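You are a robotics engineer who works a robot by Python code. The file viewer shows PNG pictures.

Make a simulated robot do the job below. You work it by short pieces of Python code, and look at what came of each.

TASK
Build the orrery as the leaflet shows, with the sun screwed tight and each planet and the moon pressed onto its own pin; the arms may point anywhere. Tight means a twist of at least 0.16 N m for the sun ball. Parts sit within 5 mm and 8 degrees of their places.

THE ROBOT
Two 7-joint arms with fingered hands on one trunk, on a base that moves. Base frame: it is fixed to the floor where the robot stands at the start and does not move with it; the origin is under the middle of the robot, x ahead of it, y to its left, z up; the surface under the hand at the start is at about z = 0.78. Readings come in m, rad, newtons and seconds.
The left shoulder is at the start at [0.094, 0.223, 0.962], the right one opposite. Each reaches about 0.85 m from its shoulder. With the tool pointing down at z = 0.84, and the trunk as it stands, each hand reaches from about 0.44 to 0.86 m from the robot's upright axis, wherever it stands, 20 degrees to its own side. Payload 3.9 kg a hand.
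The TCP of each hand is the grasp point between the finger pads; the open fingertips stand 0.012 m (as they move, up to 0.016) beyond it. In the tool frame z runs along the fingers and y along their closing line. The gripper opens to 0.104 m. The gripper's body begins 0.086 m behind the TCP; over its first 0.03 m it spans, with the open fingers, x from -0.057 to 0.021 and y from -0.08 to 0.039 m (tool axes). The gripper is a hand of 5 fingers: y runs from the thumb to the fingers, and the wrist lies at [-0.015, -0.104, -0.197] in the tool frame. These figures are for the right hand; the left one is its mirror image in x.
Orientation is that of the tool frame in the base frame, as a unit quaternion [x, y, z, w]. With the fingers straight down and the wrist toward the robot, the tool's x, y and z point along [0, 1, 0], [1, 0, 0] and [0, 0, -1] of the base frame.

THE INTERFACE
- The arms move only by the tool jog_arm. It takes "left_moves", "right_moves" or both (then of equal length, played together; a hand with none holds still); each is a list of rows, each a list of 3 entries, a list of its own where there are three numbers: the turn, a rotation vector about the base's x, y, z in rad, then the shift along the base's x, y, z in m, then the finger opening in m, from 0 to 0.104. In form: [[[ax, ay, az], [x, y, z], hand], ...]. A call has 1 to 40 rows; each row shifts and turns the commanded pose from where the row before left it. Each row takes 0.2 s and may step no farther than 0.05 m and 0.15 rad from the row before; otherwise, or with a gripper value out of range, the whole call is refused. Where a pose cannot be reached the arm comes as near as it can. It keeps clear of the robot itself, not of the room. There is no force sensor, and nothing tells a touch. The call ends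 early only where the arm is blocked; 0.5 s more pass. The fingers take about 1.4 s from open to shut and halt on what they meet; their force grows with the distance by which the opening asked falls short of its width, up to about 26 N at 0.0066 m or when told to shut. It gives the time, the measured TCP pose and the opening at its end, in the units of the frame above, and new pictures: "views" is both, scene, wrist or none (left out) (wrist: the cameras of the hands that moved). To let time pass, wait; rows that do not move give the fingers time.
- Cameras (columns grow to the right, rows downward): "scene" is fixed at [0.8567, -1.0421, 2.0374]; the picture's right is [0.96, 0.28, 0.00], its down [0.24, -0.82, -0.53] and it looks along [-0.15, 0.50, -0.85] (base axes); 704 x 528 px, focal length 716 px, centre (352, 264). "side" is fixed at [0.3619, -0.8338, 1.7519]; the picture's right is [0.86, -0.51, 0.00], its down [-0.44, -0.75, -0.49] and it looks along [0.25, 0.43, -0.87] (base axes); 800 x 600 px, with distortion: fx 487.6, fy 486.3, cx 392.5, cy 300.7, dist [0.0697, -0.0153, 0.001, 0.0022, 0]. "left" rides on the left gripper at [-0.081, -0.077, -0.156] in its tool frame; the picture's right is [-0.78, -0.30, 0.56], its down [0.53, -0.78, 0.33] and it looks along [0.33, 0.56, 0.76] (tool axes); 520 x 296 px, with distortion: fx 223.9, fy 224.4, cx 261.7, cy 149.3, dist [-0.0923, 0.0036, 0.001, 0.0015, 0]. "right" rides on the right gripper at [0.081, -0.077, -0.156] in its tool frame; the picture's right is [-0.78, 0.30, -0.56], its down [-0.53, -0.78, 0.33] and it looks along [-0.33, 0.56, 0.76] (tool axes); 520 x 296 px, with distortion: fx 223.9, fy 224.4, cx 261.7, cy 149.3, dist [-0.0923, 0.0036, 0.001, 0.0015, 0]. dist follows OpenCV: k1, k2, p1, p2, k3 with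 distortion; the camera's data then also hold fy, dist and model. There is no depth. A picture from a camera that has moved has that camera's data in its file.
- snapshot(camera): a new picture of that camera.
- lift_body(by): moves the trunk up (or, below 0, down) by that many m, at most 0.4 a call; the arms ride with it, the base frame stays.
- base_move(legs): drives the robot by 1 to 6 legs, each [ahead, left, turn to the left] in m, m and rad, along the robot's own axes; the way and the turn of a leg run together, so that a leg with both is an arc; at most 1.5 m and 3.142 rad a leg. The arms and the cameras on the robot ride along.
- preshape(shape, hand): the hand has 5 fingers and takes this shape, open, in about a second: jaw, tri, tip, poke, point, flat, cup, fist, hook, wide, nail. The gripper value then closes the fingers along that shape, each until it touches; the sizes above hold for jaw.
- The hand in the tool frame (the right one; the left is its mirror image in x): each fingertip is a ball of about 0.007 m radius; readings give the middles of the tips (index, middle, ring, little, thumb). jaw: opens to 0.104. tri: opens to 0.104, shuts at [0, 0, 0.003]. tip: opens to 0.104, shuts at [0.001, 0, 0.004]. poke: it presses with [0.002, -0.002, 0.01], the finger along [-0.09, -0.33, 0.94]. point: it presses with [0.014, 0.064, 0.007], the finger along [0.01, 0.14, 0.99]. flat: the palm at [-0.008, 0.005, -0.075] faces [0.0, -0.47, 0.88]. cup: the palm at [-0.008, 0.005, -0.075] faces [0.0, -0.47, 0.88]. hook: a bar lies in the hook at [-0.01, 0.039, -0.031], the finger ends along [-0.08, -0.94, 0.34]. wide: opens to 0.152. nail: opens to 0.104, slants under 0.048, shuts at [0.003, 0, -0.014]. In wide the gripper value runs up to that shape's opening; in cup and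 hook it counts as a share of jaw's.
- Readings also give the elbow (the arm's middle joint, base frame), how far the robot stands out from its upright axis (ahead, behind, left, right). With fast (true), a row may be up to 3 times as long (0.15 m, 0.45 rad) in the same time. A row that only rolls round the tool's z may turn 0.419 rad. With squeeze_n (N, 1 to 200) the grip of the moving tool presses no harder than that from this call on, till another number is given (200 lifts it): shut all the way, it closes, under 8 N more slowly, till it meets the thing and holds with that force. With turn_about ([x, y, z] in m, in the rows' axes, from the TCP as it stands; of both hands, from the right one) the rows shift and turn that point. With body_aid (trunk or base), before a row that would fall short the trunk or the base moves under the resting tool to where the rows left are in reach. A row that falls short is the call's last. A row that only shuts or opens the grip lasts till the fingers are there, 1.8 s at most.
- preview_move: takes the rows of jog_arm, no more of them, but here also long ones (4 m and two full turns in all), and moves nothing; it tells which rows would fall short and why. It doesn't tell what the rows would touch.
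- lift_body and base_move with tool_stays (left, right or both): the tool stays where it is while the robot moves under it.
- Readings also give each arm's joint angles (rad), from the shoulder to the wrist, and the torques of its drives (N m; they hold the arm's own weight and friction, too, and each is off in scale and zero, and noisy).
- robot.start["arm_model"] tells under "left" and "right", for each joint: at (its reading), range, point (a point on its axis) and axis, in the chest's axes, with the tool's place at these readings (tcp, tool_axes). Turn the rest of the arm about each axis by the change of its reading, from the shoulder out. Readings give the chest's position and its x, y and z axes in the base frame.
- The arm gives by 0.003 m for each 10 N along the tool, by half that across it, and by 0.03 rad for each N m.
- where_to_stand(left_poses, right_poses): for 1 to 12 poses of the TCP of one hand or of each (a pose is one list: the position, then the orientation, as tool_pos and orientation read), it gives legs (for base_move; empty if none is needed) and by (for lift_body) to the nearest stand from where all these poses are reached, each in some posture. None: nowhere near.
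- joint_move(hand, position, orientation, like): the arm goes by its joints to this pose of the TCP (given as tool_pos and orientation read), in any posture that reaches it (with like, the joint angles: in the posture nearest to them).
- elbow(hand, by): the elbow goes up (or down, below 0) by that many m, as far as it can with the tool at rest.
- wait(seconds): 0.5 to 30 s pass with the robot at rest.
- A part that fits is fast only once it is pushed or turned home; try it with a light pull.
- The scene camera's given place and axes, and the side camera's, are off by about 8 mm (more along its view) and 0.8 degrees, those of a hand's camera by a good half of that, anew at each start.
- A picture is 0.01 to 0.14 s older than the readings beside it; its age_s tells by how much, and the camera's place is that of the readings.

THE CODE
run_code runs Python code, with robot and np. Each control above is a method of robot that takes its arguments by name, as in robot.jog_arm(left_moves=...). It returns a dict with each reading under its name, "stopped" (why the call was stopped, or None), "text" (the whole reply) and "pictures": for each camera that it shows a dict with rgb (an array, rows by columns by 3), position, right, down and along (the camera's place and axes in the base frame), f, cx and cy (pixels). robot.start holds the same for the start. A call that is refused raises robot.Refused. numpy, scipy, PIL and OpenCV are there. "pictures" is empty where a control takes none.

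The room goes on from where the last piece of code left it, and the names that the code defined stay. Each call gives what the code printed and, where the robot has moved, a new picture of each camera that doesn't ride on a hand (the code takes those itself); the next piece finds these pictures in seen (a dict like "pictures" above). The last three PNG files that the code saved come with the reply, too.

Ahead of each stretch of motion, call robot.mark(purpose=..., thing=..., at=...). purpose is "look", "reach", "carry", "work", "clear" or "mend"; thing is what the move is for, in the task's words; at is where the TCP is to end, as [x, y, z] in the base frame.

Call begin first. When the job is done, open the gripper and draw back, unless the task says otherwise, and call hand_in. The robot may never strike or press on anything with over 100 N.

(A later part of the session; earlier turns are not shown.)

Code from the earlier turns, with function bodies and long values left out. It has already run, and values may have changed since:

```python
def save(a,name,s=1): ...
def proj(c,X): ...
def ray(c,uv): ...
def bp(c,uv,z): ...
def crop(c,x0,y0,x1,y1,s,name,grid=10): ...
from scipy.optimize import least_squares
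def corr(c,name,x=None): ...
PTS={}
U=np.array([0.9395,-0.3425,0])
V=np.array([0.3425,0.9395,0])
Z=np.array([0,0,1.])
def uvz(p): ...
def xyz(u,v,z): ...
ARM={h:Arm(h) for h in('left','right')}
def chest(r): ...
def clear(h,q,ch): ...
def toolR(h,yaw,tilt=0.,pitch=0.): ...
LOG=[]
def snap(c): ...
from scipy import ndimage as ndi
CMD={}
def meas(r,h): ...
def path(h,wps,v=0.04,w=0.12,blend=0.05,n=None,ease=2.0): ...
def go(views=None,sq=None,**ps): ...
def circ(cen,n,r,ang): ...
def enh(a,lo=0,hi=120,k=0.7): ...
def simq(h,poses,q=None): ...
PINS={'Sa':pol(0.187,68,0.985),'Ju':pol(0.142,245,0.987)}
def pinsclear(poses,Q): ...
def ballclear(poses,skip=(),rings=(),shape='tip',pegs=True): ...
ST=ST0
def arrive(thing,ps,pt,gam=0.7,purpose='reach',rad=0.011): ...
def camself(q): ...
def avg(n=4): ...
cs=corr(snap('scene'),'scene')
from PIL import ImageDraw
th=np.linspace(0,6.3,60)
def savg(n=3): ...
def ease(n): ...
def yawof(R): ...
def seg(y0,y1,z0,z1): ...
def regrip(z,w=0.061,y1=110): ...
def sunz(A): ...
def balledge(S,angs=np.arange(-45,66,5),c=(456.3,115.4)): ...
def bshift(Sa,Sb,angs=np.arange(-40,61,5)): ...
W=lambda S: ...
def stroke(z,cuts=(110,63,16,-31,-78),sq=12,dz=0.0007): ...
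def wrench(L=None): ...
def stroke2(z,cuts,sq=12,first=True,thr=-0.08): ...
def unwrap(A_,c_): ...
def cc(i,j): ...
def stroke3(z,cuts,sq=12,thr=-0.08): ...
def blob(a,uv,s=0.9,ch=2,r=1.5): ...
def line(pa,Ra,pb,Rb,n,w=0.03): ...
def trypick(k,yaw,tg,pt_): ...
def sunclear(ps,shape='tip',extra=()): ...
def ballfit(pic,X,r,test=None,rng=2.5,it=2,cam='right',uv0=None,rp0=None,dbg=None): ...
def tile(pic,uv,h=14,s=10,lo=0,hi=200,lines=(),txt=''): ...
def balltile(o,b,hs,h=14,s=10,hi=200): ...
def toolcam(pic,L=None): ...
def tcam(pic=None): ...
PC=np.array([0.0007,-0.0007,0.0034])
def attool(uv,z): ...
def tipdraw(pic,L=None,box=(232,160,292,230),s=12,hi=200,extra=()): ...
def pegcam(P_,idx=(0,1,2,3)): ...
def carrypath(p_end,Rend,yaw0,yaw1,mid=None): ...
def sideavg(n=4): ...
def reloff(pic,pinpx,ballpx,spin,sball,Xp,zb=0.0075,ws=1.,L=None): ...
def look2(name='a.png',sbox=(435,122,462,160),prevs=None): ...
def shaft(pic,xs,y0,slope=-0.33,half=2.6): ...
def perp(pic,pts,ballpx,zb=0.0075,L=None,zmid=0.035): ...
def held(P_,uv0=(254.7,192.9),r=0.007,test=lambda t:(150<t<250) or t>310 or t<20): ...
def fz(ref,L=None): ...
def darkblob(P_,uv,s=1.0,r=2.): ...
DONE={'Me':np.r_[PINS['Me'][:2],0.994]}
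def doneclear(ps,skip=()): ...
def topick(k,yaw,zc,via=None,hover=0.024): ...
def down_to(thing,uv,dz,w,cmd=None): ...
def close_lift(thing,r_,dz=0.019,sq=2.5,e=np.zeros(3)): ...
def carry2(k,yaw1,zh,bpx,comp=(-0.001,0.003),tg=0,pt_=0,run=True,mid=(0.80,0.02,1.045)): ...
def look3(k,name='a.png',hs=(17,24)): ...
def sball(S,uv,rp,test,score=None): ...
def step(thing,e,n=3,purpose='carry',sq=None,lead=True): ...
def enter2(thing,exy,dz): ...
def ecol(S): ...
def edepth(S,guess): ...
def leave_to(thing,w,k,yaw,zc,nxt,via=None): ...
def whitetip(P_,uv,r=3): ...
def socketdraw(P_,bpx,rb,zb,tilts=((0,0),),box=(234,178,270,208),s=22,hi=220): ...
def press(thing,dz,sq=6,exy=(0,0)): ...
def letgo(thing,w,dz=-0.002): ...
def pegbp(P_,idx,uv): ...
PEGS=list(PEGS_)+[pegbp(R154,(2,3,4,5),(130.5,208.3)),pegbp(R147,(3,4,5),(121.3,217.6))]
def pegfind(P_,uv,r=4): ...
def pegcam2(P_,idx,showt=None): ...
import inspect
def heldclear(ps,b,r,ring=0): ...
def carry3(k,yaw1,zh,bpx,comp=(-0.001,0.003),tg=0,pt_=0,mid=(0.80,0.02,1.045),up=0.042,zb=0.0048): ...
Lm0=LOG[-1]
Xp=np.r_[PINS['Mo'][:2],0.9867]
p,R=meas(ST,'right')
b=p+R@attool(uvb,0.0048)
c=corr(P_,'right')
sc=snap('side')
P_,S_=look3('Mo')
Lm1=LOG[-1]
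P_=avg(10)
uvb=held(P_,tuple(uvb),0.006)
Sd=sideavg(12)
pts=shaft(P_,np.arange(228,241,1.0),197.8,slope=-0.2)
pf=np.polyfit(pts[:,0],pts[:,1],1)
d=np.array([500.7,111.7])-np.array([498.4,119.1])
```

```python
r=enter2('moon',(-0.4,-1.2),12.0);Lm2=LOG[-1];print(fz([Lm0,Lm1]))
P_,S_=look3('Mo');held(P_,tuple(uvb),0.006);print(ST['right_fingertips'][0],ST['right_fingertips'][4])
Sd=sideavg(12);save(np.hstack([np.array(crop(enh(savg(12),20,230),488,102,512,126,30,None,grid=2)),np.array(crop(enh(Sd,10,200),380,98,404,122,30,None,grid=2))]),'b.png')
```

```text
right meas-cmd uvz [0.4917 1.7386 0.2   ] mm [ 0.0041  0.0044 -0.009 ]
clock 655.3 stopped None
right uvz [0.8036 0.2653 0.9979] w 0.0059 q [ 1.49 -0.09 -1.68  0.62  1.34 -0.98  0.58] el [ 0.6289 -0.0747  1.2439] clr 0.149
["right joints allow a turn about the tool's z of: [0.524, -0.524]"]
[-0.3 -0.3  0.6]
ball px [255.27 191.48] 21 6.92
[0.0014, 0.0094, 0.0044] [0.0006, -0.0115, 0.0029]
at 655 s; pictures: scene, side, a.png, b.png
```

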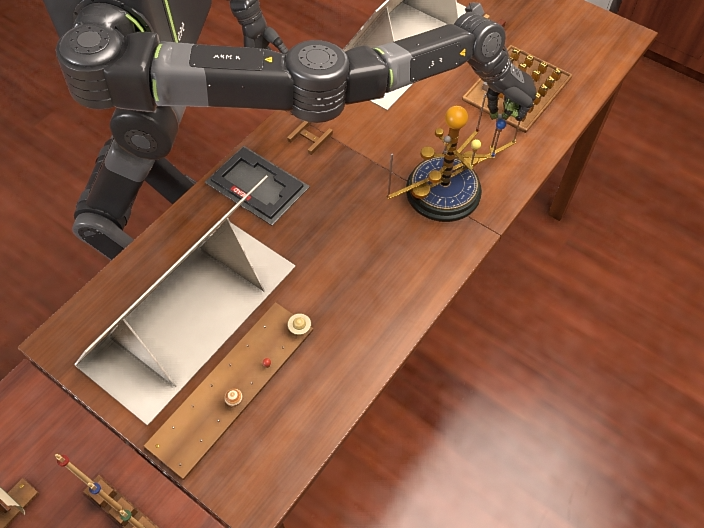

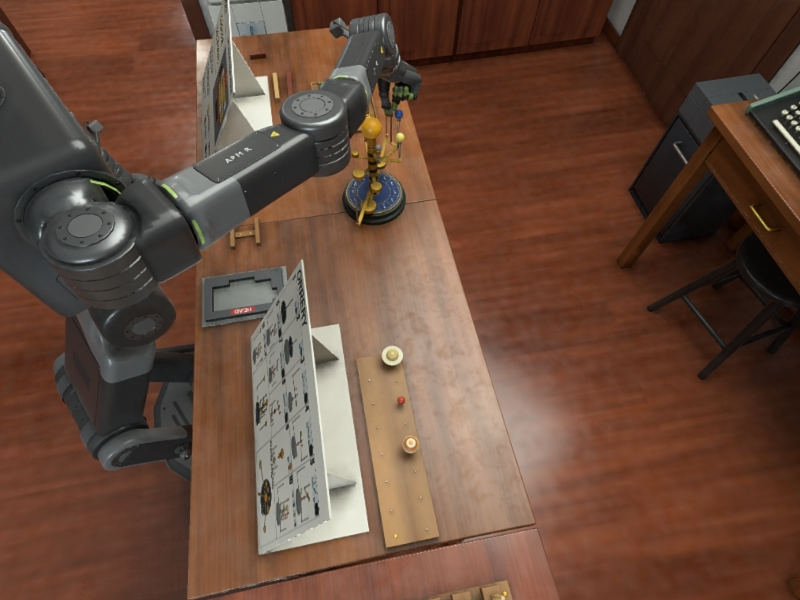

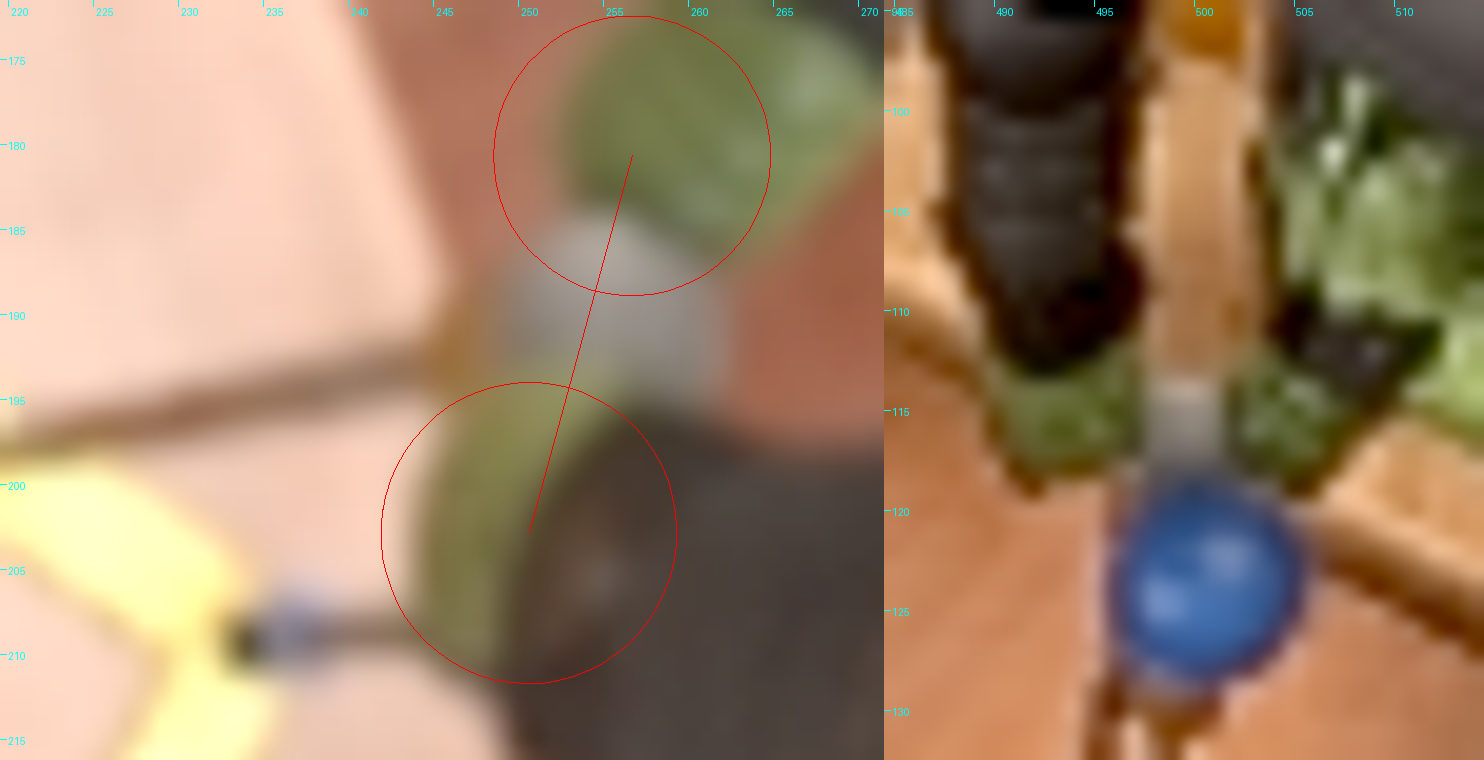

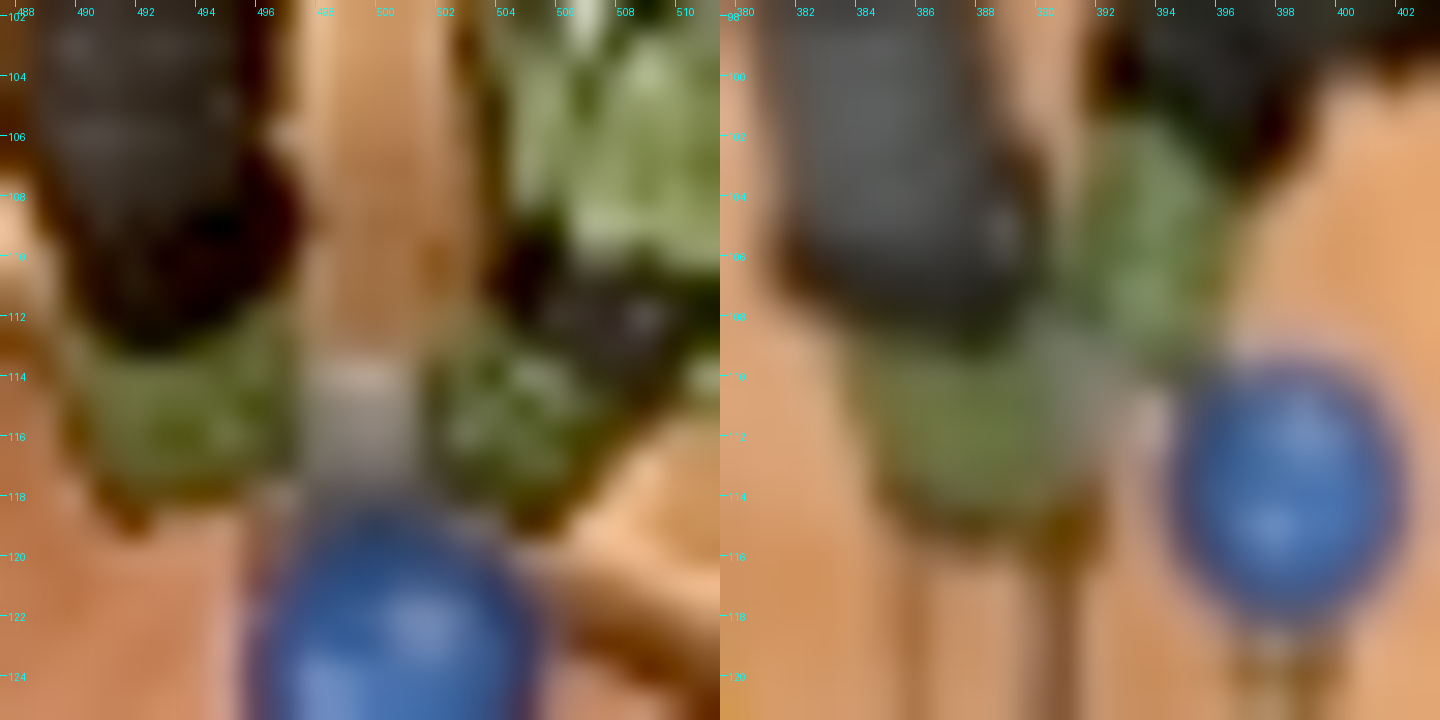

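```python
def earthpx():
    S=savg(10);return sball(S,(500.7,123.9),4.8,lambda t:0<=t<=90 or 150<t<200,score=lambda S:S[...,2]-S[...,0])
e0=earthpx()
r=press('moon',3.8,sq=6);Lm3=LOG[-1];print(fz([Lm0,Lm1]))
P_,S_=look3('Mo');held(P_,tuple(uvb),0.006);print(ST['right_fingertips'][0],ST['right_fingertips'][4]);print(earthpx()-e0)
```

```text
scene ball [500.48 123.83   4.81] 19 0.08
right meas-cmd uvz [ 2.9168  3.2613 -0.3   ] mm [ 0.0041  0.0044 -0.009 ]
clock 656.3 stopped None
right uvz [0.8061 0.2668 0.9936] w 0.0056 q [ 1.48 -0.09 -1.68  0.61  1.34 -0.98  0.58] el [ 0.6258 -0.0711  1.2436] clr 0.147
["right joints allow a turn about the tool's z of: [0.524, -0.524]"]
[1.1 1.  3.3]
ball px [255.52 191.16] 23 6.98
[0.0014, 0.0094, 0.0044] [0.0014, -0.0107, 0.0028]
scene ball [501.26 124.17   4.79] 19 0.07
[0.7831 0.3384]
at 656 s; pictures: scene, side, a.png
```

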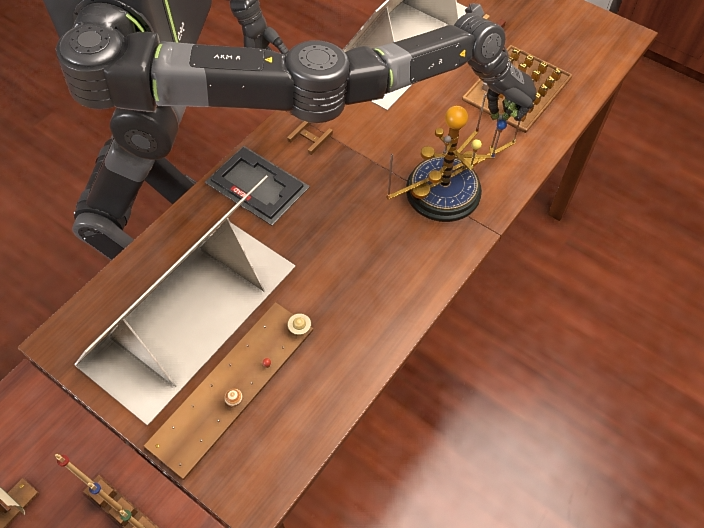

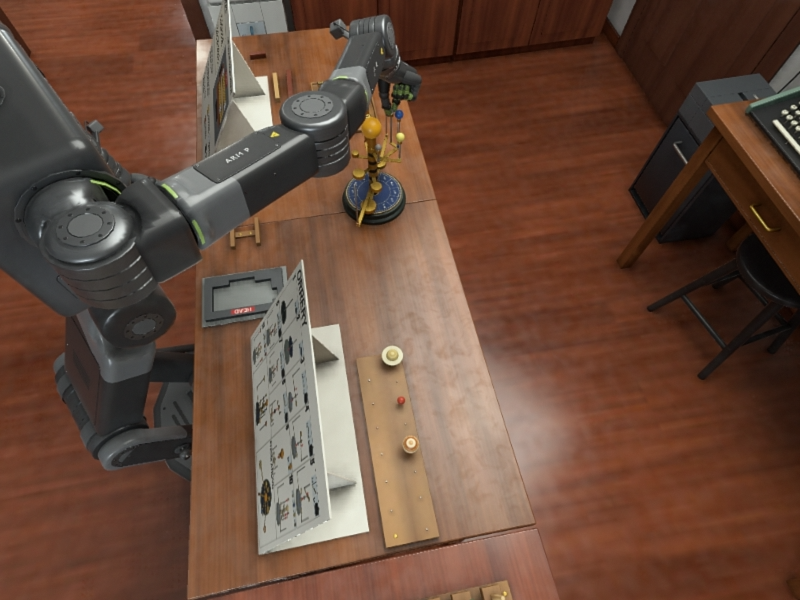

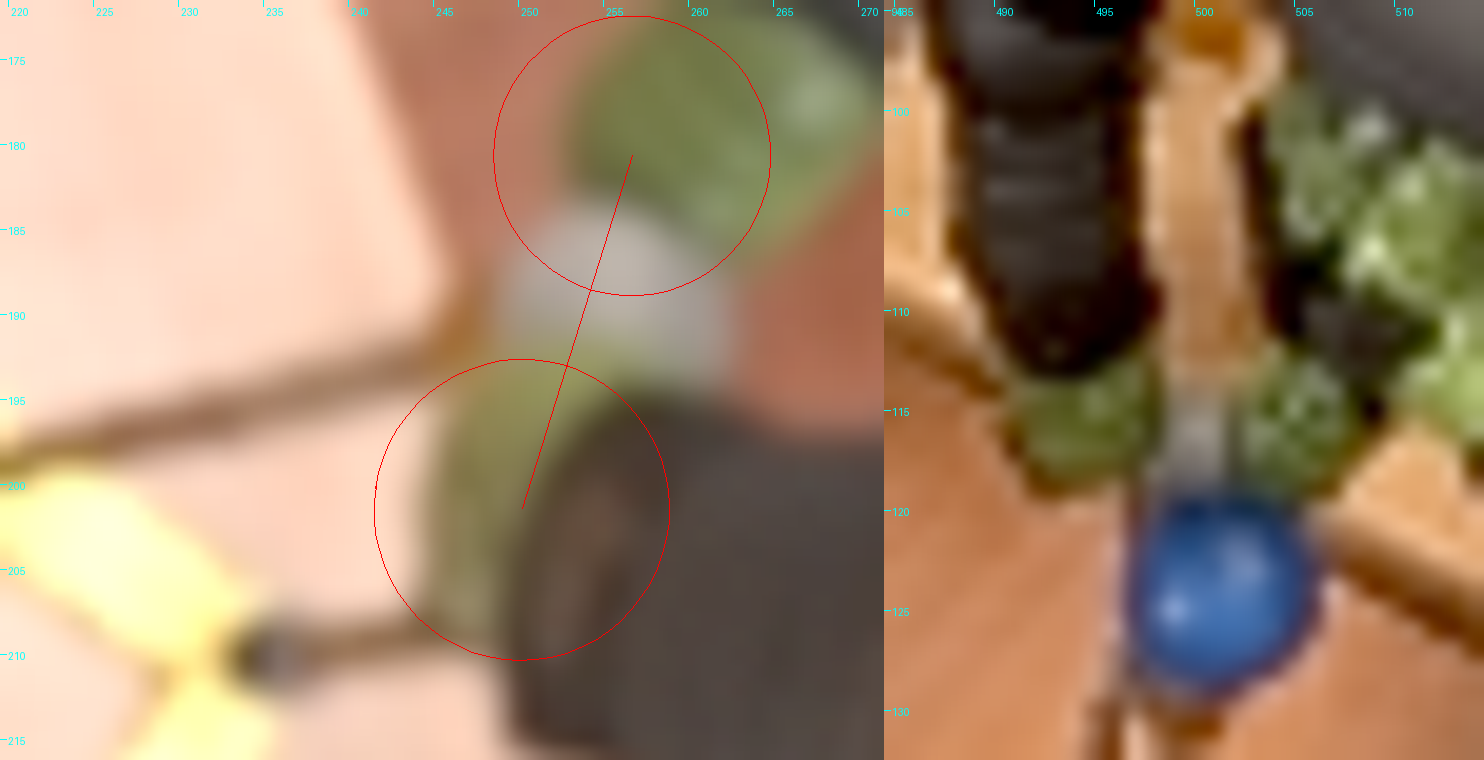

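```python
r=step('moon (light pull)',(-0.5,0,7.3),n=4,purpose='work',sq=6);Lm4=LOG[-1];print(fz([Lm0,Lm1]))
P_,S_=look3('Mo');held(P_,tuple(uvb),0.006);print(ST['right_fingertips'][0],ST['right_fingertips'][4]);print(earthpx()-e0)
```

```text
right meas-cmd uvz [-0.077   2.6262 -1.9   ] mm [ 0.0041  0.0044 -0.009 ]
clock 657.9 stopped None
right uvz [0.8026 0.2662 0.9993] w 0.0055 q [ 1.49 -0.09 -1.68  0.63  1.33 -0.99  0.58] el [ 0.6285 -0.0723  1.2411] clr 0.149
["right joints allow a turn about the tool's z of: [0.524, -0.524]"]
[-0.2 -0.5 -1.7]
ball px [254.46 192.08] 22 6.9
[0.0008, 0.0086, 0.0034] [0.0014, -0.0107, 0.0028]
scene ball [500.2  123.05   4.84] 19 0.08
[-0.2758 -0.7753]
at 658 s; pictures: scene, side, a.png
```

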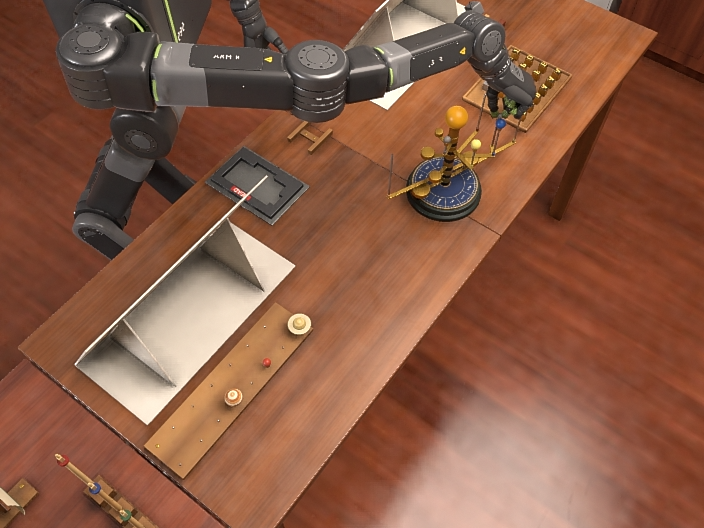

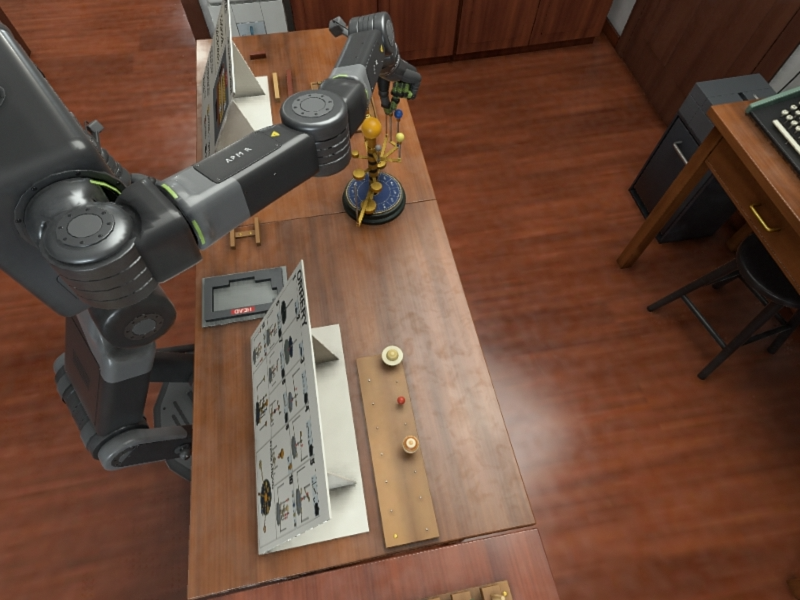

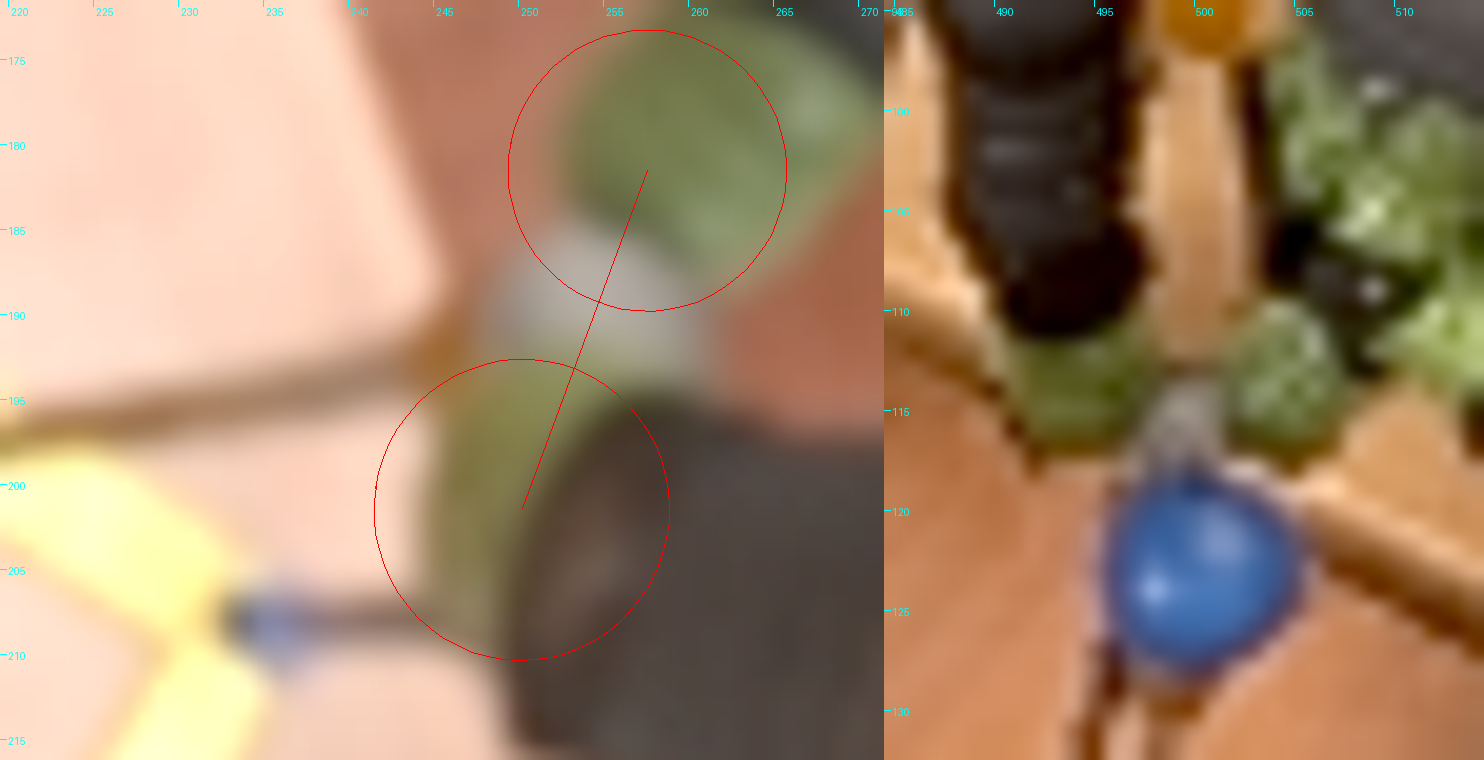

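```python
DONE['Mo']=np.r_[PINS['Mo'][:2],0.9867+0.006]
seenb=[]
for L in LOG:
    k=L.get('robot x, y, heading')
    if k is None: continue
    t=(round(float(np.r_[k[:2],0]@U),3),round(float(np.r_[k[:2],0]@V),3),round(float(np.degrees(k[2]-np.arctan2(U[1],U[0]))),1))
    if not seenb or np.abs(np.array(t)-seenb[-1][0]).max()>0.01*1+0 and (abs(t[0]-seenb[-1][0][0])>.01 or abs(t[1]-seenb[-1][0][1])>.01 or abs(t[2]-seenb[-1][0][2])>1): seenb.append((t,L['clock'] if 'clock' in L else None))
print(seenb)
print(ST['text'])
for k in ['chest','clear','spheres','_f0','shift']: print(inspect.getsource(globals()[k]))
```

```text
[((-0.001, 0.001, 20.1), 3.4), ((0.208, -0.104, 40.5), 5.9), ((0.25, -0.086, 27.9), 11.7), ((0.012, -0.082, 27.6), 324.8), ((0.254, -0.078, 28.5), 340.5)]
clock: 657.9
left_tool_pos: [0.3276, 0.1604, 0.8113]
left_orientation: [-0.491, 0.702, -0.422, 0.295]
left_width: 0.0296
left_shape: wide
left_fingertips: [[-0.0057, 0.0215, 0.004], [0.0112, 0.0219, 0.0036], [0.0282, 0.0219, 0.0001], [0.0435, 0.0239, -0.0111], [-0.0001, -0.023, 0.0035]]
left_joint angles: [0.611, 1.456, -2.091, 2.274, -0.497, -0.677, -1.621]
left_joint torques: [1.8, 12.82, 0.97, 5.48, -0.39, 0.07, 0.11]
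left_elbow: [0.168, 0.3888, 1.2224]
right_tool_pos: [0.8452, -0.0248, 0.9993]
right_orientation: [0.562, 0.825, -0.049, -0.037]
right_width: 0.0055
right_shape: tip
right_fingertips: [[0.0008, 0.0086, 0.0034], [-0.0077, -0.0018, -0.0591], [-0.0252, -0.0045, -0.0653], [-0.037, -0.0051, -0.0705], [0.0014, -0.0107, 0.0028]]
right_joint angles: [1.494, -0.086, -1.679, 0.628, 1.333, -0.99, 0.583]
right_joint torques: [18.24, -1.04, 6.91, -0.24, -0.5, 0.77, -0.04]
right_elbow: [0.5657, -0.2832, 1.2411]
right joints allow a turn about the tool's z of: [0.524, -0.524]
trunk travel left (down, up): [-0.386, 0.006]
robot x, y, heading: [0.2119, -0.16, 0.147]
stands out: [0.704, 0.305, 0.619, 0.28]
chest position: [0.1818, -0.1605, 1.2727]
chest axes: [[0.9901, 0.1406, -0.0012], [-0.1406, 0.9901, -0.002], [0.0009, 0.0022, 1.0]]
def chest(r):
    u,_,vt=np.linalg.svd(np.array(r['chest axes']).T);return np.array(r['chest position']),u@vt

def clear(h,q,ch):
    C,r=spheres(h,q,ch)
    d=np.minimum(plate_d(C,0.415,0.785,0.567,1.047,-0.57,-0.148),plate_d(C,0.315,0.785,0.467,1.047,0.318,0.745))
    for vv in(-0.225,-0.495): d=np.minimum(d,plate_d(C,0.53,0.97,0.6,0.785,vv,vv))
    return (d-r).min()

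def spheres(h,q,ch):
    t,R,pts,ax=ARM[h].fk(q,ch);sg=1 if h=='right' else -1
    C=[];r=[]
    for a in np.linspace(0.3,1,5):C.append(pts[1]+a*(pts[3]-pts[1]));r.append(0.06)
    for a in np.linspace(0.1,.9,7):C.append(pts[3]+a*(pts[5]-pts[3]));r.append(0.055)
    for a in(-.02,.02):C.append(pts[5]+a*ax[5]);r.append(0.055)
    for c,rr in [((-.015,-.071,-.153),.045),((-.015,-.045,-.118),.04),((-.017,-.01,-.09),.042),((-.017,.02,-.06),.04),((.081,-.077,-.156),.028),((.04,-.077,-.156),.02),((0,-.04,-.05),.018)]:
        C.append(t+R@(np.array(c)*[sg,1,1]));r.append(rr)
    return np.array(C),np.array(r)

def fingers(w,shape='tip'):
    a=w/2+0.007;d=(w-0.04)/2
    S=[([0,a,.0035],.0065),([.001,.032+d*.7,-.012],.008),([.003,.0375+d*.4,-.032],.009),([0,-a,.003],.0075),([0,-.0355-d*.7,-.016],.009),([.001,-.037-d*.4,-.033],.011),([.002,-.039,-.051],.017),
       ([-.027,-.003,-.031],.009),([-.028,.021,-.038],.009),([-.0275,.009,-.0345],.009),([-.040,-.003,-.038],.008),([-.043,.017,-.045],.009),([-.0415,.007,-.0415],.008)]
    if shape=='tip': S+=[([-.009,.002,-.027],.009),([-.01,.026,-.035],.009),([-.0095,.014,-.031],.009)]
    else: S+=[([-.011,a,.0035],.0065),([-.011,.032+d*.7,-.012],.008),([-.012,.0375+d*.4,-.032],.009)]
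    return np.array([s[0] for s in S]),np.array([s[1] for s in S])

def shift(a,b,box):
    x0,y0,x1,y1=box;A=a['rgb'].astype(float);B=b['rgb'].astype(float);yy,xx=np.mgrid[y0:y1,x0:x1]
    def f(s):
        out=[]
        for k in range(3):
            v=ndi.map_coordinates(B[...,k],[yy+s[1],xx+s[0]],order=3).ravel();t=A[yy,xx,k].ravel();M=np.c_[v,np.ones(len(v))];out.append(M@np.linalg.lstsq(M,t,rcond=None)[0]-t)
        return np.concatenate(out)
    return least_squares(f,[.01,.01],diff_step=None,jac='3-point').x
at 658 s; pictures: none, as the robot has not moved
```

```python
def simq2(h,poses,d,q=None):
    q=np.array(ST[h+'_joint angles']) if q is None else q;c0,Rc=chest(ST);ch=(c0+d,Rc);A=ARM[h];Q=[];cl=[];E=[]
    for p,R,_ in poses:
        q,e=A.ik(p,R,ch,q);Q.append(q);cl.append(clear(h,q,ch));E.append(e)
    return np.array(Q),np.array(cl),np.array(E)
c0,Rc=chest(ST);q0=np.array(ST['right_joint angles']);p0,R0,_=CMD['right']
for dv in (0,0.05,0.08,0.10,0.12):
    d=xyz(0,dv,0);print('dv',dv,'left clear',round(clear('left',np.array(ST['left_joint angles']),(c0+d,Rc)),3))
    for yaw in (40,55,70):
        Rg=toolR('right',yaw,0,0);pe=np.r_[PINS['Sa'][:2],1.0]
        ps_=line(p0+d,R0,pe+[0,0,.06],Rg,6)+line(pe+[0,0,.06],Rg,pe,Rg,2);Q,cl,E=simq2('right',ps_,d)
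        sh=ARM['right'].fk(Q[-1],(c0+d,Rc))[2]
        print('  ',yaw,'err',E[-3:].max().round(4),'cl',cl.min().round(3),Q[-1].round(2),'sw',np.linalg.norm(sh[5]-sh[1]).round(3),'cam',round(camself(Q[-1]),3))
```

```text
dv 0 left clear 0.109
   40 err 0.0439 cl 0.154 [ 1.45 -0.36 -1.85  0.15  1.57 -0.75  0.42] sw 0.631 cam 0.108
   55 err 0.0413 cl 0.153 [ 1.46 -0.3  -1.81  0.24  1.68 -0.71  0.13] sw 0.63 cam 0.108
   70 err 0.0459 cl 0.149 [ 1.46 -0.25 -1.71  0.29  1.79 -0.72 -0.24] sw 0.629 cam 0.108
dv 0.05 left clear 0.093
   40 err 0.0009 cl 0.163 [ 1.44 -0.38 -1.64  0.13  1.34 -0.84  0.4 ] sw 0.631 cam 0.108
   55 err 0.0024 cl 0.162 [ 1.44 -0.33 -1.53  0.13  1.48 -0.81 -0.01] sw 0.631 cam 0.108
   70 err 0.0109 cl 0.161 [ 1.42 -0.27 -1.33  0.17  1.5  -0.84 -0.38] sw 0.631 cam 0.108
dv 0.08 left clear 0.091
   40 err 0.0001 cl 0.168 [ 1.49 -0.09 -1.73  0.66  1.22 -0.88  0.73] sw 0.609 cam 0.108
   55 err 0.0 cl 0.161 [ 1.46 -0.06 -1.63  0.63  1.36 -0.82  0.31] sw 0.611 cam 0.108
   70 err 0.0001 cl 0.159 [ 1.42 -0.1  -1.49  0.47  1.55 -0.85 -0.22] sw 0.622 cam 0.108
dv 0.1 left clear 0.091
   40 err 0.0001 cl 0.171 [ 1.5   0.   -1.74  0.82  1.18 -0.9   0.81] sw 0.593 cam 0.108
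   55 err 0.0 cl 0.162 [ 1.47  0.04 -1.65  0.79  1.33 -0.82  0.4 ] sw 0.597 cam 0.108
   70 err 0.0 cl 0.156 [ 1.43  0.03 -1.53  0.67  1.52 -0.84 -0.11] sw 0.608 cam 0.108
dv 0.12 left clear 0.091
   40 err 0.0002 cl 0.175 [ 1.52  0.09 -1.76  0.95  1.15 -0.91  0.87] sw 0.578 cam 0.108
   55 err 0.0 cl 0.165 [ 1.48  0.12 -1.67  0.92  1.3  -0.82  0.46] sw 0.582 cam 0.108
   70 err 0.0 cl 0.157 [ 1.43  0.12 -1.55  0.82  1.49 -0.83 -0.04] sw 0.594 cam 0.108
at 658 s; pictures: none, as the robot has not moved
```

```python
def topick2(k,yaw,zc,w,via=None,hover=0.024,mid=(0.785,0.0,1.05)):
    p0,R0,_=CMD['right'];y0=yawof(R0);Rg=toolR('right',yaw,0,0)
    pg=np.r_[(PTS[k]-Rg@PC)[:2],zc+hover]+xyz(0.001,-0.002,0);f=lambda a,t,p_:toolR('right',y0+(yaw-y0)*a,t,p_)
    wp=(via or [])+[(xyz(*mid),f(.45,-8,6),w),(xyz(0.75,(pg@V)+0.085,0.95),f(.85,-6,4),w),(pg+[0,0,.04],Rg,w),(pg,None,None)]
    ps=path('right',wp,v=0.042,w=0.135,blend=0.05);Q,cl=simq('right',ps)
    print(yaw,len(ps),'cl',cl.min().round(3),'q6',np.abs(Q[:,5]).min().round(2),'cam',min(camself(q) for q in Q).round(3),Q[-1].round(2),'pins',pinsclear(ps,Q).min().round(3),'done',doneclear(ps).min().round(3),ballclear(ps),'jm',np.minimum(Q-ARM['right'].rng[:,0],ARM['right'].rng[:,1]-Q).min().round(2))
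    return ps
ps1=letgo('moon',0.021);sv=CMD['right'];CMD['right']=list(ps1[-1]);pu=ps1[-1][0]
for yaw in (110,125,135,145,155):
    ps2=topick2('bSa',yaw,0.805+0.013,0.060,via=[(np.r_[pu[:2],1.052],None,0.03)])
CMD['right']=sv
print(np.array([uvz(p[0]) for p in ps2]).round(3))
```

```text
110 17 cl 0.065 q6 0.77 cam 0.1 [ 1.12  1.34 -1.82  1.6   2.3  -0.79 -1.71] pins 0.043 done 0.029 (0.0226, 'ring', 0, 16) jm 0.35
125 17 cl 0.09 q6 0.86 cam 0.092 [ 1.1   1.28 -1.74  1.52  2.24 -0.98 -1.87] pins 0.043 done 0.029 (0.0223, 'ring', 0, 16) jm 0.35
135 17 cl 0.094 q6 0.91 cam 0.088 [ 1.09  1.23 -1.71  1.47  2.19 -1.1  -1.97] pins 0.043 done 0.029 (0.0223, 'ring', 0, 16) jm 0.35
145 17 cl 0.096 q6 0.94 cam 0.083 [ 1.09  1.18 -1.68  1.44  2.14 -1.21 -2.06] pins 0.043 done 0.028 (0.023, 'ring', 3, 16) jm 0.35
155 18 cl 0.094 q6 0.96 cam 0.079 [ 1.09  1.14 -1.67  1.41  2.07 -1.31 -2.16] pins 0.043 done 0.029 (0.0226, 'ring', 0, 17) jm 0.35
[[ 0.803  0.263  1.043]
 [ 0.801  0.234  1.051]
 [ 0.798  0.189  1.051]
 [ 0.795  0.15   1.051]
 [ 0.792  0.11   1.051]
 [ 0.79   0.071  1.051]
 [ 0.787  0.033  1.05 ]
 [ 0.783 -0.001  1.043]
 [ 0.778 -0.033  1.03 ]
 [ 0.772 -0.063  1.013]
 [ 0.766 -0.092  0.996]
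 [ 0.76  -0.121  0.98 ]
 [ 0.753 -0.151  0.961]
 [ 0.744 -0.181  0.941]
 [ 0.732 -0.209  0.92 ]
 [ 0.716 -0.243  0.89 ]
 [ 0.71  -0.256  0.862]
 [ 0.71  -0.256  0.842]]
at 658 s; pictures: none, as the robot has not moved
```

```python
ps1=letgo('moon',0.021);r=go(right=ps1,sq=2.5);Pm=avg(4);save(Pm['rgb'],'c.png',2)
ps2=topick2('bSa',130,0.805+0.013,0.060,via=[(np.r_[CMD['right'][0][:2],1.052],None,0.03)],hover=0.026)
pic=arrive('Saturn',ps2,PTS['bSa'],rad=0.023)
```

```text
right meas-cmd uvz [0.4192 1.8492 0.2   ] mm [ 0.0041  0.0044 -0.009 ]
clock 660.8 stopped None
right uvz [0.8031 0.2654 1.0274] w 0.0233 q [ 1.53 -0.08 -1.65  0.65  1.34 -1.04  0.58] el [ 0.632  -0.0762  1.259 ] clr 0.160
["right joints allow a turn about the tool's z of: [0.524, -0.524]"]
130 17 cl 0.092 q6 0.89 cam 0.09 [ 1.09  1.26 -1.71  1.5   2.21 -1.05 -1.91] pins 0.043 done 0.029 (0.024, 'ring', 0, 16) jm 0.35
17 cl 0.092 minq6 0.89 [ 1.09  1.26 -1.71  1.5   2.21 -1.05 -1.91]
right meas-cmd uvz [-1.1933  3.683  -1.1   ] mm [-0.0045 -0.0003 -0.0067]
clock 665.3 stopped None
right uvz [ 0.7093 -0.2526  0.8429] w 0.0583 q [ 1.03  1.26 -1.64  1.53  2.17 -1.05 -1.86] el [ 0.6015 -0.492   1.2097] clr 0.087
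["right joints allow a turn about the tool's z of: [0.873, -2.094]"]
[-0.69 -0.01 -0.01  0.44 -0.23  0.14 -0.15] tcp2 [ 0.7082 -0.2527  0.8425]
at 665 s; pictures: scene, side, c.png, a.png, b.png
```

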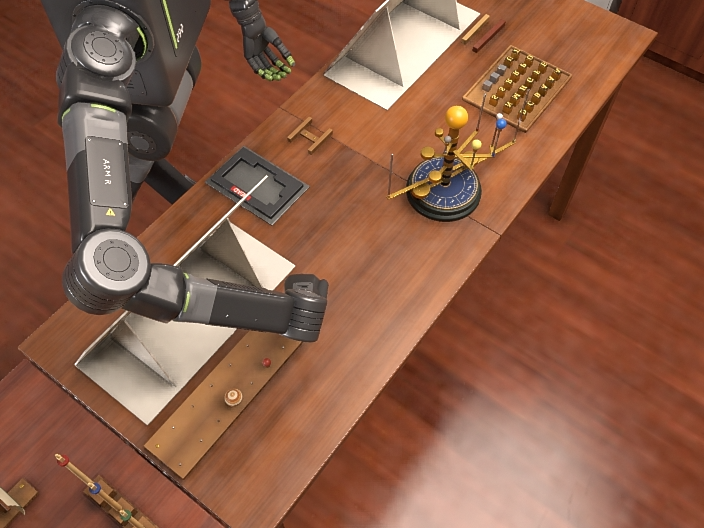

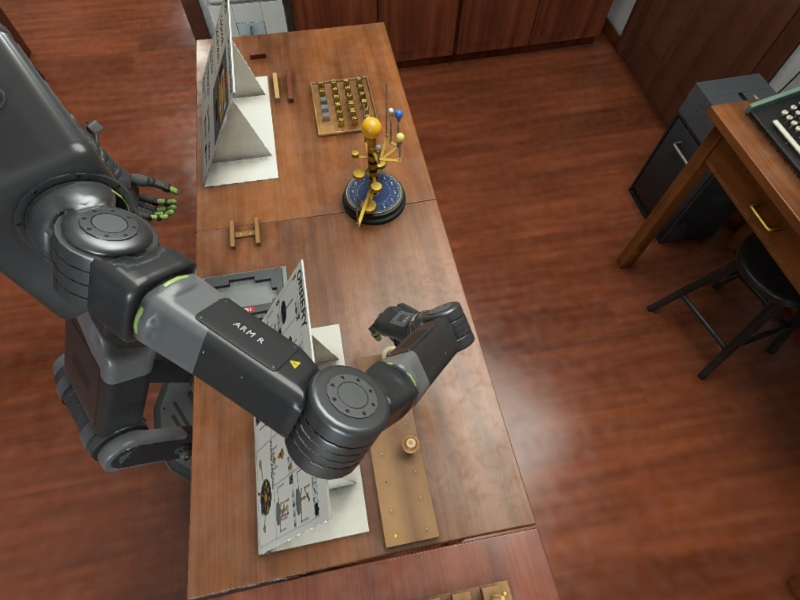

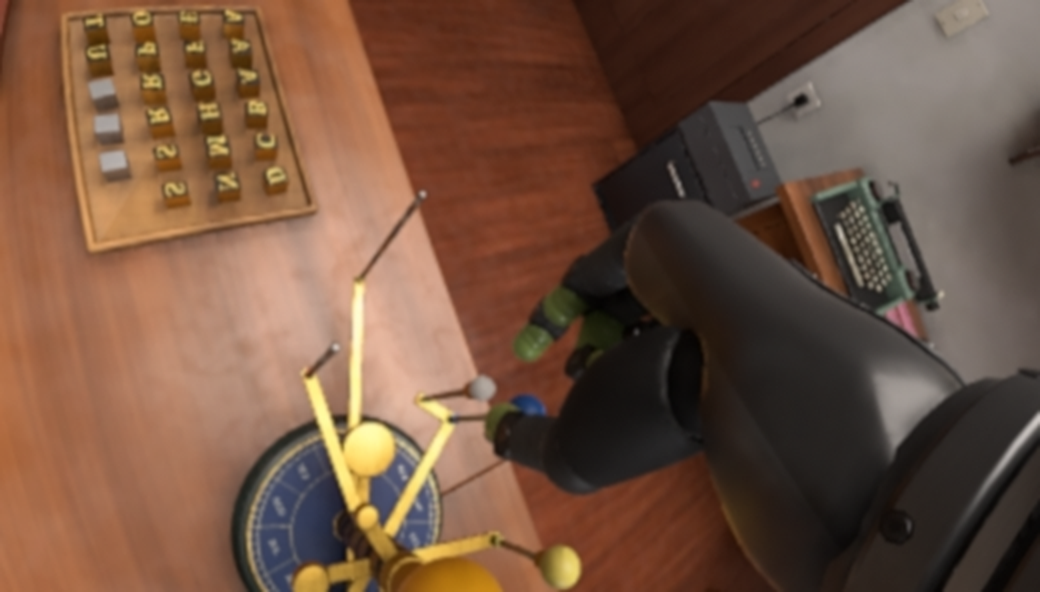

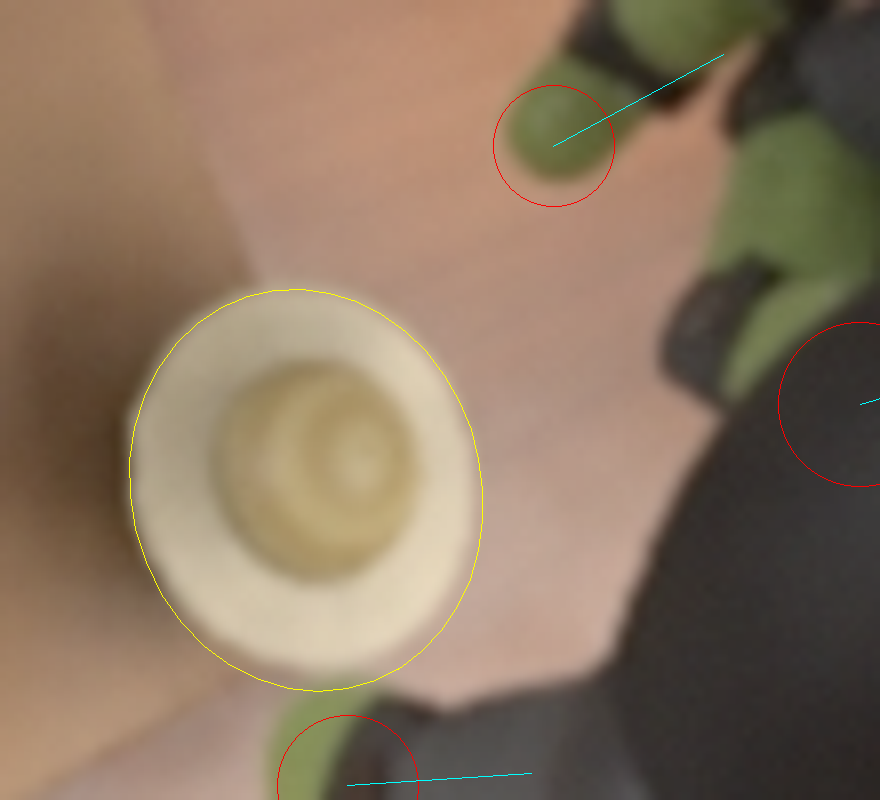

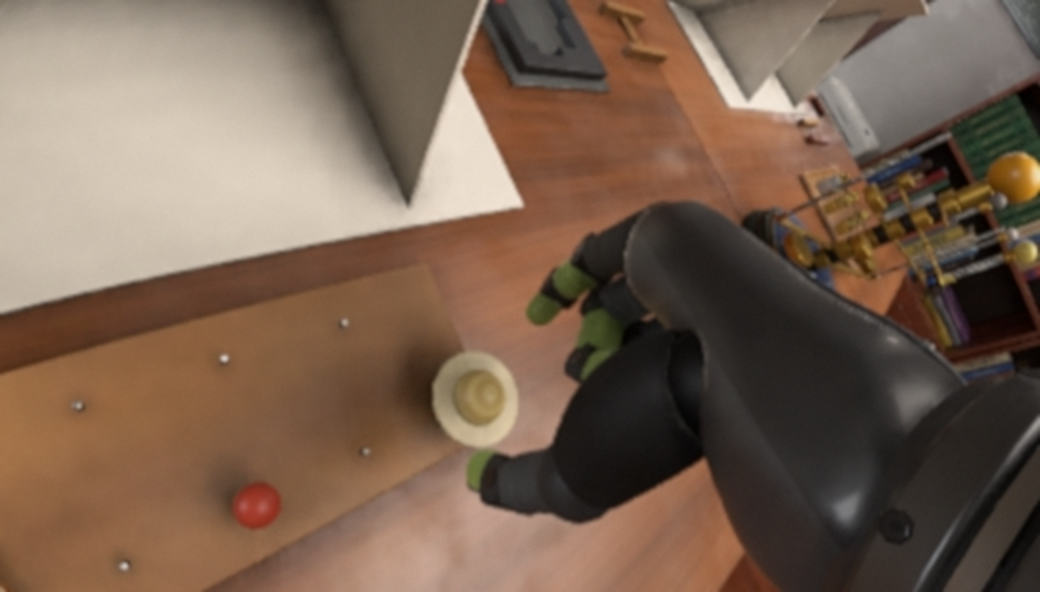

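```python
P_=avg(8);c=corr(P_,'right')
print([(i,proj(c,x)[0].round(0)) for i,x in enumerate(PEGS)])
def ringpts(P_,c,X,n,r,rng=2.5,test=None,ch=lambda a:a[...,1]+a[...,2]):
    a=ndi.gaussian_filter(ch(P_['rgb'].astype(float)),.5);ctr=proj(c,X)[0];out=[]
    for q_ in proj(c,circ(X,n,r,np.linspace(0,2*np.pi,72,endpoint=False))):
        d=(q_-ctr)/np.linalg.norm(q_-ctr);ang=np.degrees(np.arctan2(d[1],d[0]))%360
        if test and not test(ang): continue
        s=np.linspace(-rng,rng,81);v=ndi.map_coordinates(a,[q_[1]+s*d[1],q_[0]+s*d[0]],order=3);i=np.argmin(np.gradient(v))
        if 0<i<80: out.append(q_+s[i]*d)
    return np.array(out)
def ringfit(c,pts,X,r=None,n0=None,z=None):
    D=np.array([np.array(ray(c,q_)).ravel() for q_ in pts]);o=c['position']
    def un(x):
        Xc=X+x[:3];rr=r or 0.023+x[5];n=n0 if n0 is not None else np.array([x[3],x[4],1.]);return Xc,rr,n/np.linalg.norm(n)
    def f(x):
        Xc,rr,n=un(x);t=((Xc-o)@n)/(D@n);return np.r_[(np.linalg.norm(o+D*t[:,None]-Xc,axis=1)-rr)*1000,x[3:]*1e-3,[] if z is None else [(Xc[2]-z)*1e5]]
    s_=least_squares(f,np.zeros(6),x_scale=[1e-3]*3+[.02,.02,1e-3],loss='cauchy',f_scale=.25);return (*un(s_.x),np.median(np.abs(s_.fun[:len(D)])))
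pts=ringpts(P_,c,PTS['bSa'],Z,0.0225,rng=3.5,test=lambda a:not 60<a<105)
print(len(pts))
for kw in (dict(z=0.8115),dict(z=0.8115,n0=Z)):
    X,rr,n,e=ringfit(c,pts,PTS['bSa'],**kw);print(uvz(X),round(rr,4),uvz(n),round(e,3))
im=crop(enh(P_['rgb'].astype(float),0,230),208,168,268,230,14,None,grid=5);d=ImageDraw.Draw(im);T=lambda uv:[tuple(x) for x in (np.atleast_2d(uv)-[208,168]+.5)*14]
d.line(T(proj(c,circ(X,n,rr,th))),fill=(255,0,0));dv=X-c['position'];d.line(T(proj(c,circ(X,dv/np.linalg.norm(dv),0.013,th))),fill=(0,255,0));d.line(T(proj(c,circ(X,Z,0.013,th))),fill=(0,0,255));im.save('a.png')
```

```text
[(0, array([173., 163.])), (1, array([112., 182.])), (2, array([ 37., 206.])), (3, array([-30., 229.])), (4, array([-31., 236.])), (5, array([-9269.,  2975.])), (6, array([ -2., 305.])), (7, array([-1.8014e+08,  9.2578e+07]))]
62
[ 0.7078 -0.2553  0.8115] 0.0218 [-0.0243 -0.0379  0.999 ] 0.085
[ 0.7079 -0.2552  0.8115] 0.0221 [0. 0. 1.] 0.11
at 665 s; pictures: a.png
```

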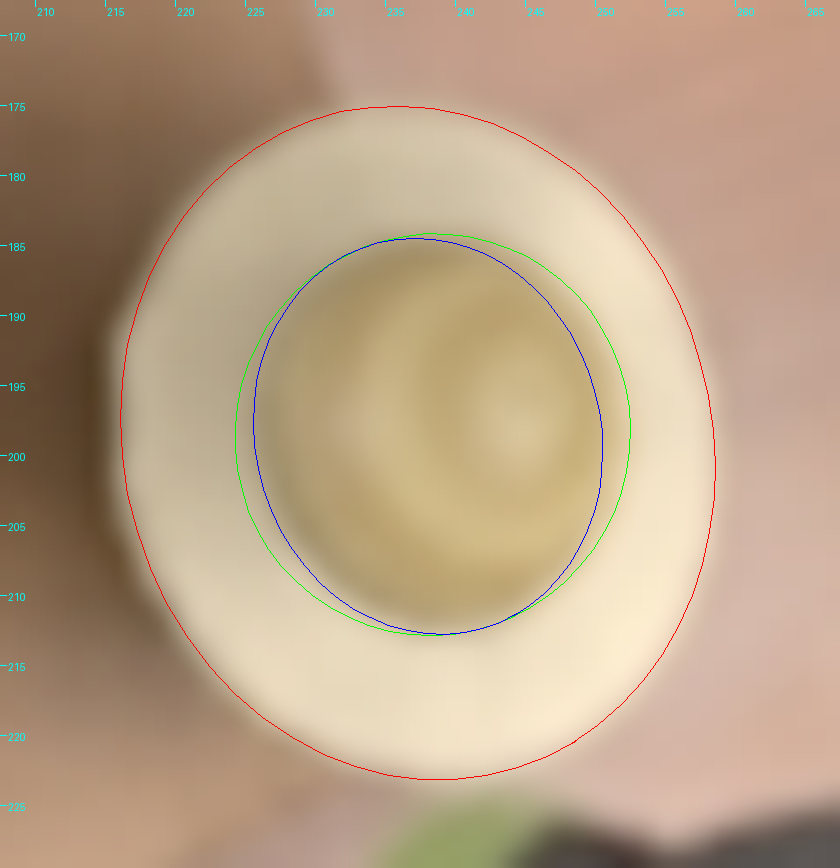

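```python
uvS=proj(c,X)[0];print(uvS,'cam z',c['position'][2],'tcp',uvz(meas(ST,'right')[0]),uvz(CMD['right'][0]))
print(pegcam2(P_,[0,1,2]))
print(ST['right_fingertips'])
# tip heights against the opening, in this shape
rows=sorted({(round(L['right_width'],3),L['right_fingertips'][0][0],L['right_fingertips'][0][2],L['right_fingertips'][4][0],L['right_fingertips'][4][2],round((L['right_fingertips'][0][1]+L['right_fingertips'][4][1])/2,4)) for L in LOG if L.get('right_shape')=='tip'})
print(np.array(rows)[::3])
```

```text
[238.4672 198.4028] cam z 0.9951023536170903 tcp [ 0.7093 -0.2526  0.8429] [ 0.7105 -0.2563  0.844 ]
(array([ 0.6994, -0.3601,  0.9981]), array([ 2.7, -0.7,  3. ]), array([-0.2, -0.1,  0.5,  0.1, -0.1, -0. ]))
[[0.0005, 0.0367, 0.0039], [-0.0086, -0.0042, -0.0472], [-0.0246, -0.0067, -0.0566], [-0.036, -0.0079, -0.062], [-0.0005, -0.0377, 0.0031]]
[[ 0.      0.0018  0.004  -0.0004  0.0016 -0.0019]
 [ 0.005   0.0011  0.0048  0.0011  0.0016 -0.001 ]
 [ 0.006   0.0014  0.0044  0.0006  0.0029 -0.001 ]
 [ 0.007   0.0013  0.0042  0.0005  0.0034 -0.0023]
 [ 0.009   0.0004  0.004   0.0004  0.0014 -0.0016]
 [ 0.012   0.0011  0.0041  0.0001  0.0032 -0.0016]
 [ 0.013   0.0011  0.0041  0.      0.0035 -0.0023]
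 [ 0.014  -0.0002  0.0032  0.0003  0.0027 -0.0017]
 [ 0.014   0.0001  0.005   0.0001  0.0035  0.0005]
 [ 0.015  -0.0001  0.003   0.0001  0.004  -0.0003]
 [ 0.015   0.0007  0.0036  0.0001  0.0035 -0.0013]
 [ 0.015   0.0015  0.0035  0.0015  0.0027 -0.0005]
 [ 0.015   0.0019  0.0042  0.0042  0.0024 -0.0012]
 [ 0.016   0.0019  0.0042  0.0021  0.0021 -0.0008]
 [ 0.017  -0.0003  0.0045  0.0007  0.0029 -0.0011]
 [ 0.017   0.0019  0.0042  0.0013  0.0024 -0.0013]
 [ 0.018  -0.0003  0.0045  0.0001  0.0021 -0.0011]
 [ 0.018   0.0002  0.0038  0.0003  0.0025 -0.0004]
 [ 0.019  -0.0009  0.0041  0.0001  0.0026  0.0003]
 [ 0.019   0.001   0.0041 -0.0002  0.0025 -0.0005]
 [ 0.02    0.0002  0.0039 -0.0005  0.0033 -0.0006]
 [ 0.021   0.0001  0.0034  0.0002  0.0013 -0.0007]
 [ 0.022  -0.0002  0.0039  0.0002  0.0031 -0.0011]
 [ 0.025   0.0003  0.0045 -0.0002  0.0034 -0.0003]
 [ 0.028   0.      0.0035 -0.0002  0.0028 -0.0007]
 [ 0.032  -0.0001  0.0043  0.0001  0.0037 -0.0004]
 [ 0.034  -0.0001  0.0036 -0.0004  0.0032 -0.0007]
 [ 0.035   0.0004  0.0039 -0.0001  0.0037 -0.0014]
 [ 0.037  -0.0003  0.0043  0.0001  0.0033 -0.0007]
 [ 0.037   0.0005  0.0045  0.0001  0.0026 -0.0006]
 [ 0.038   0.001   0.0036 -0.0002  0.0024  0.001 ]
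 [ 0.041  -0.0001  0.0037  0.0003  0.0027 -0.    ]
 [ 0.058   0.0005  0.0039 -0.0005  0.0031 -0.0005]
 [ 0.091  -0.0002  0.004   0.0008  0.003  -0.0005]
 [ 0.092   0.      0.0019 -0.0002  0.0012  0.    ]]
at 665 s; pictures: none, as the robot has not moved
```

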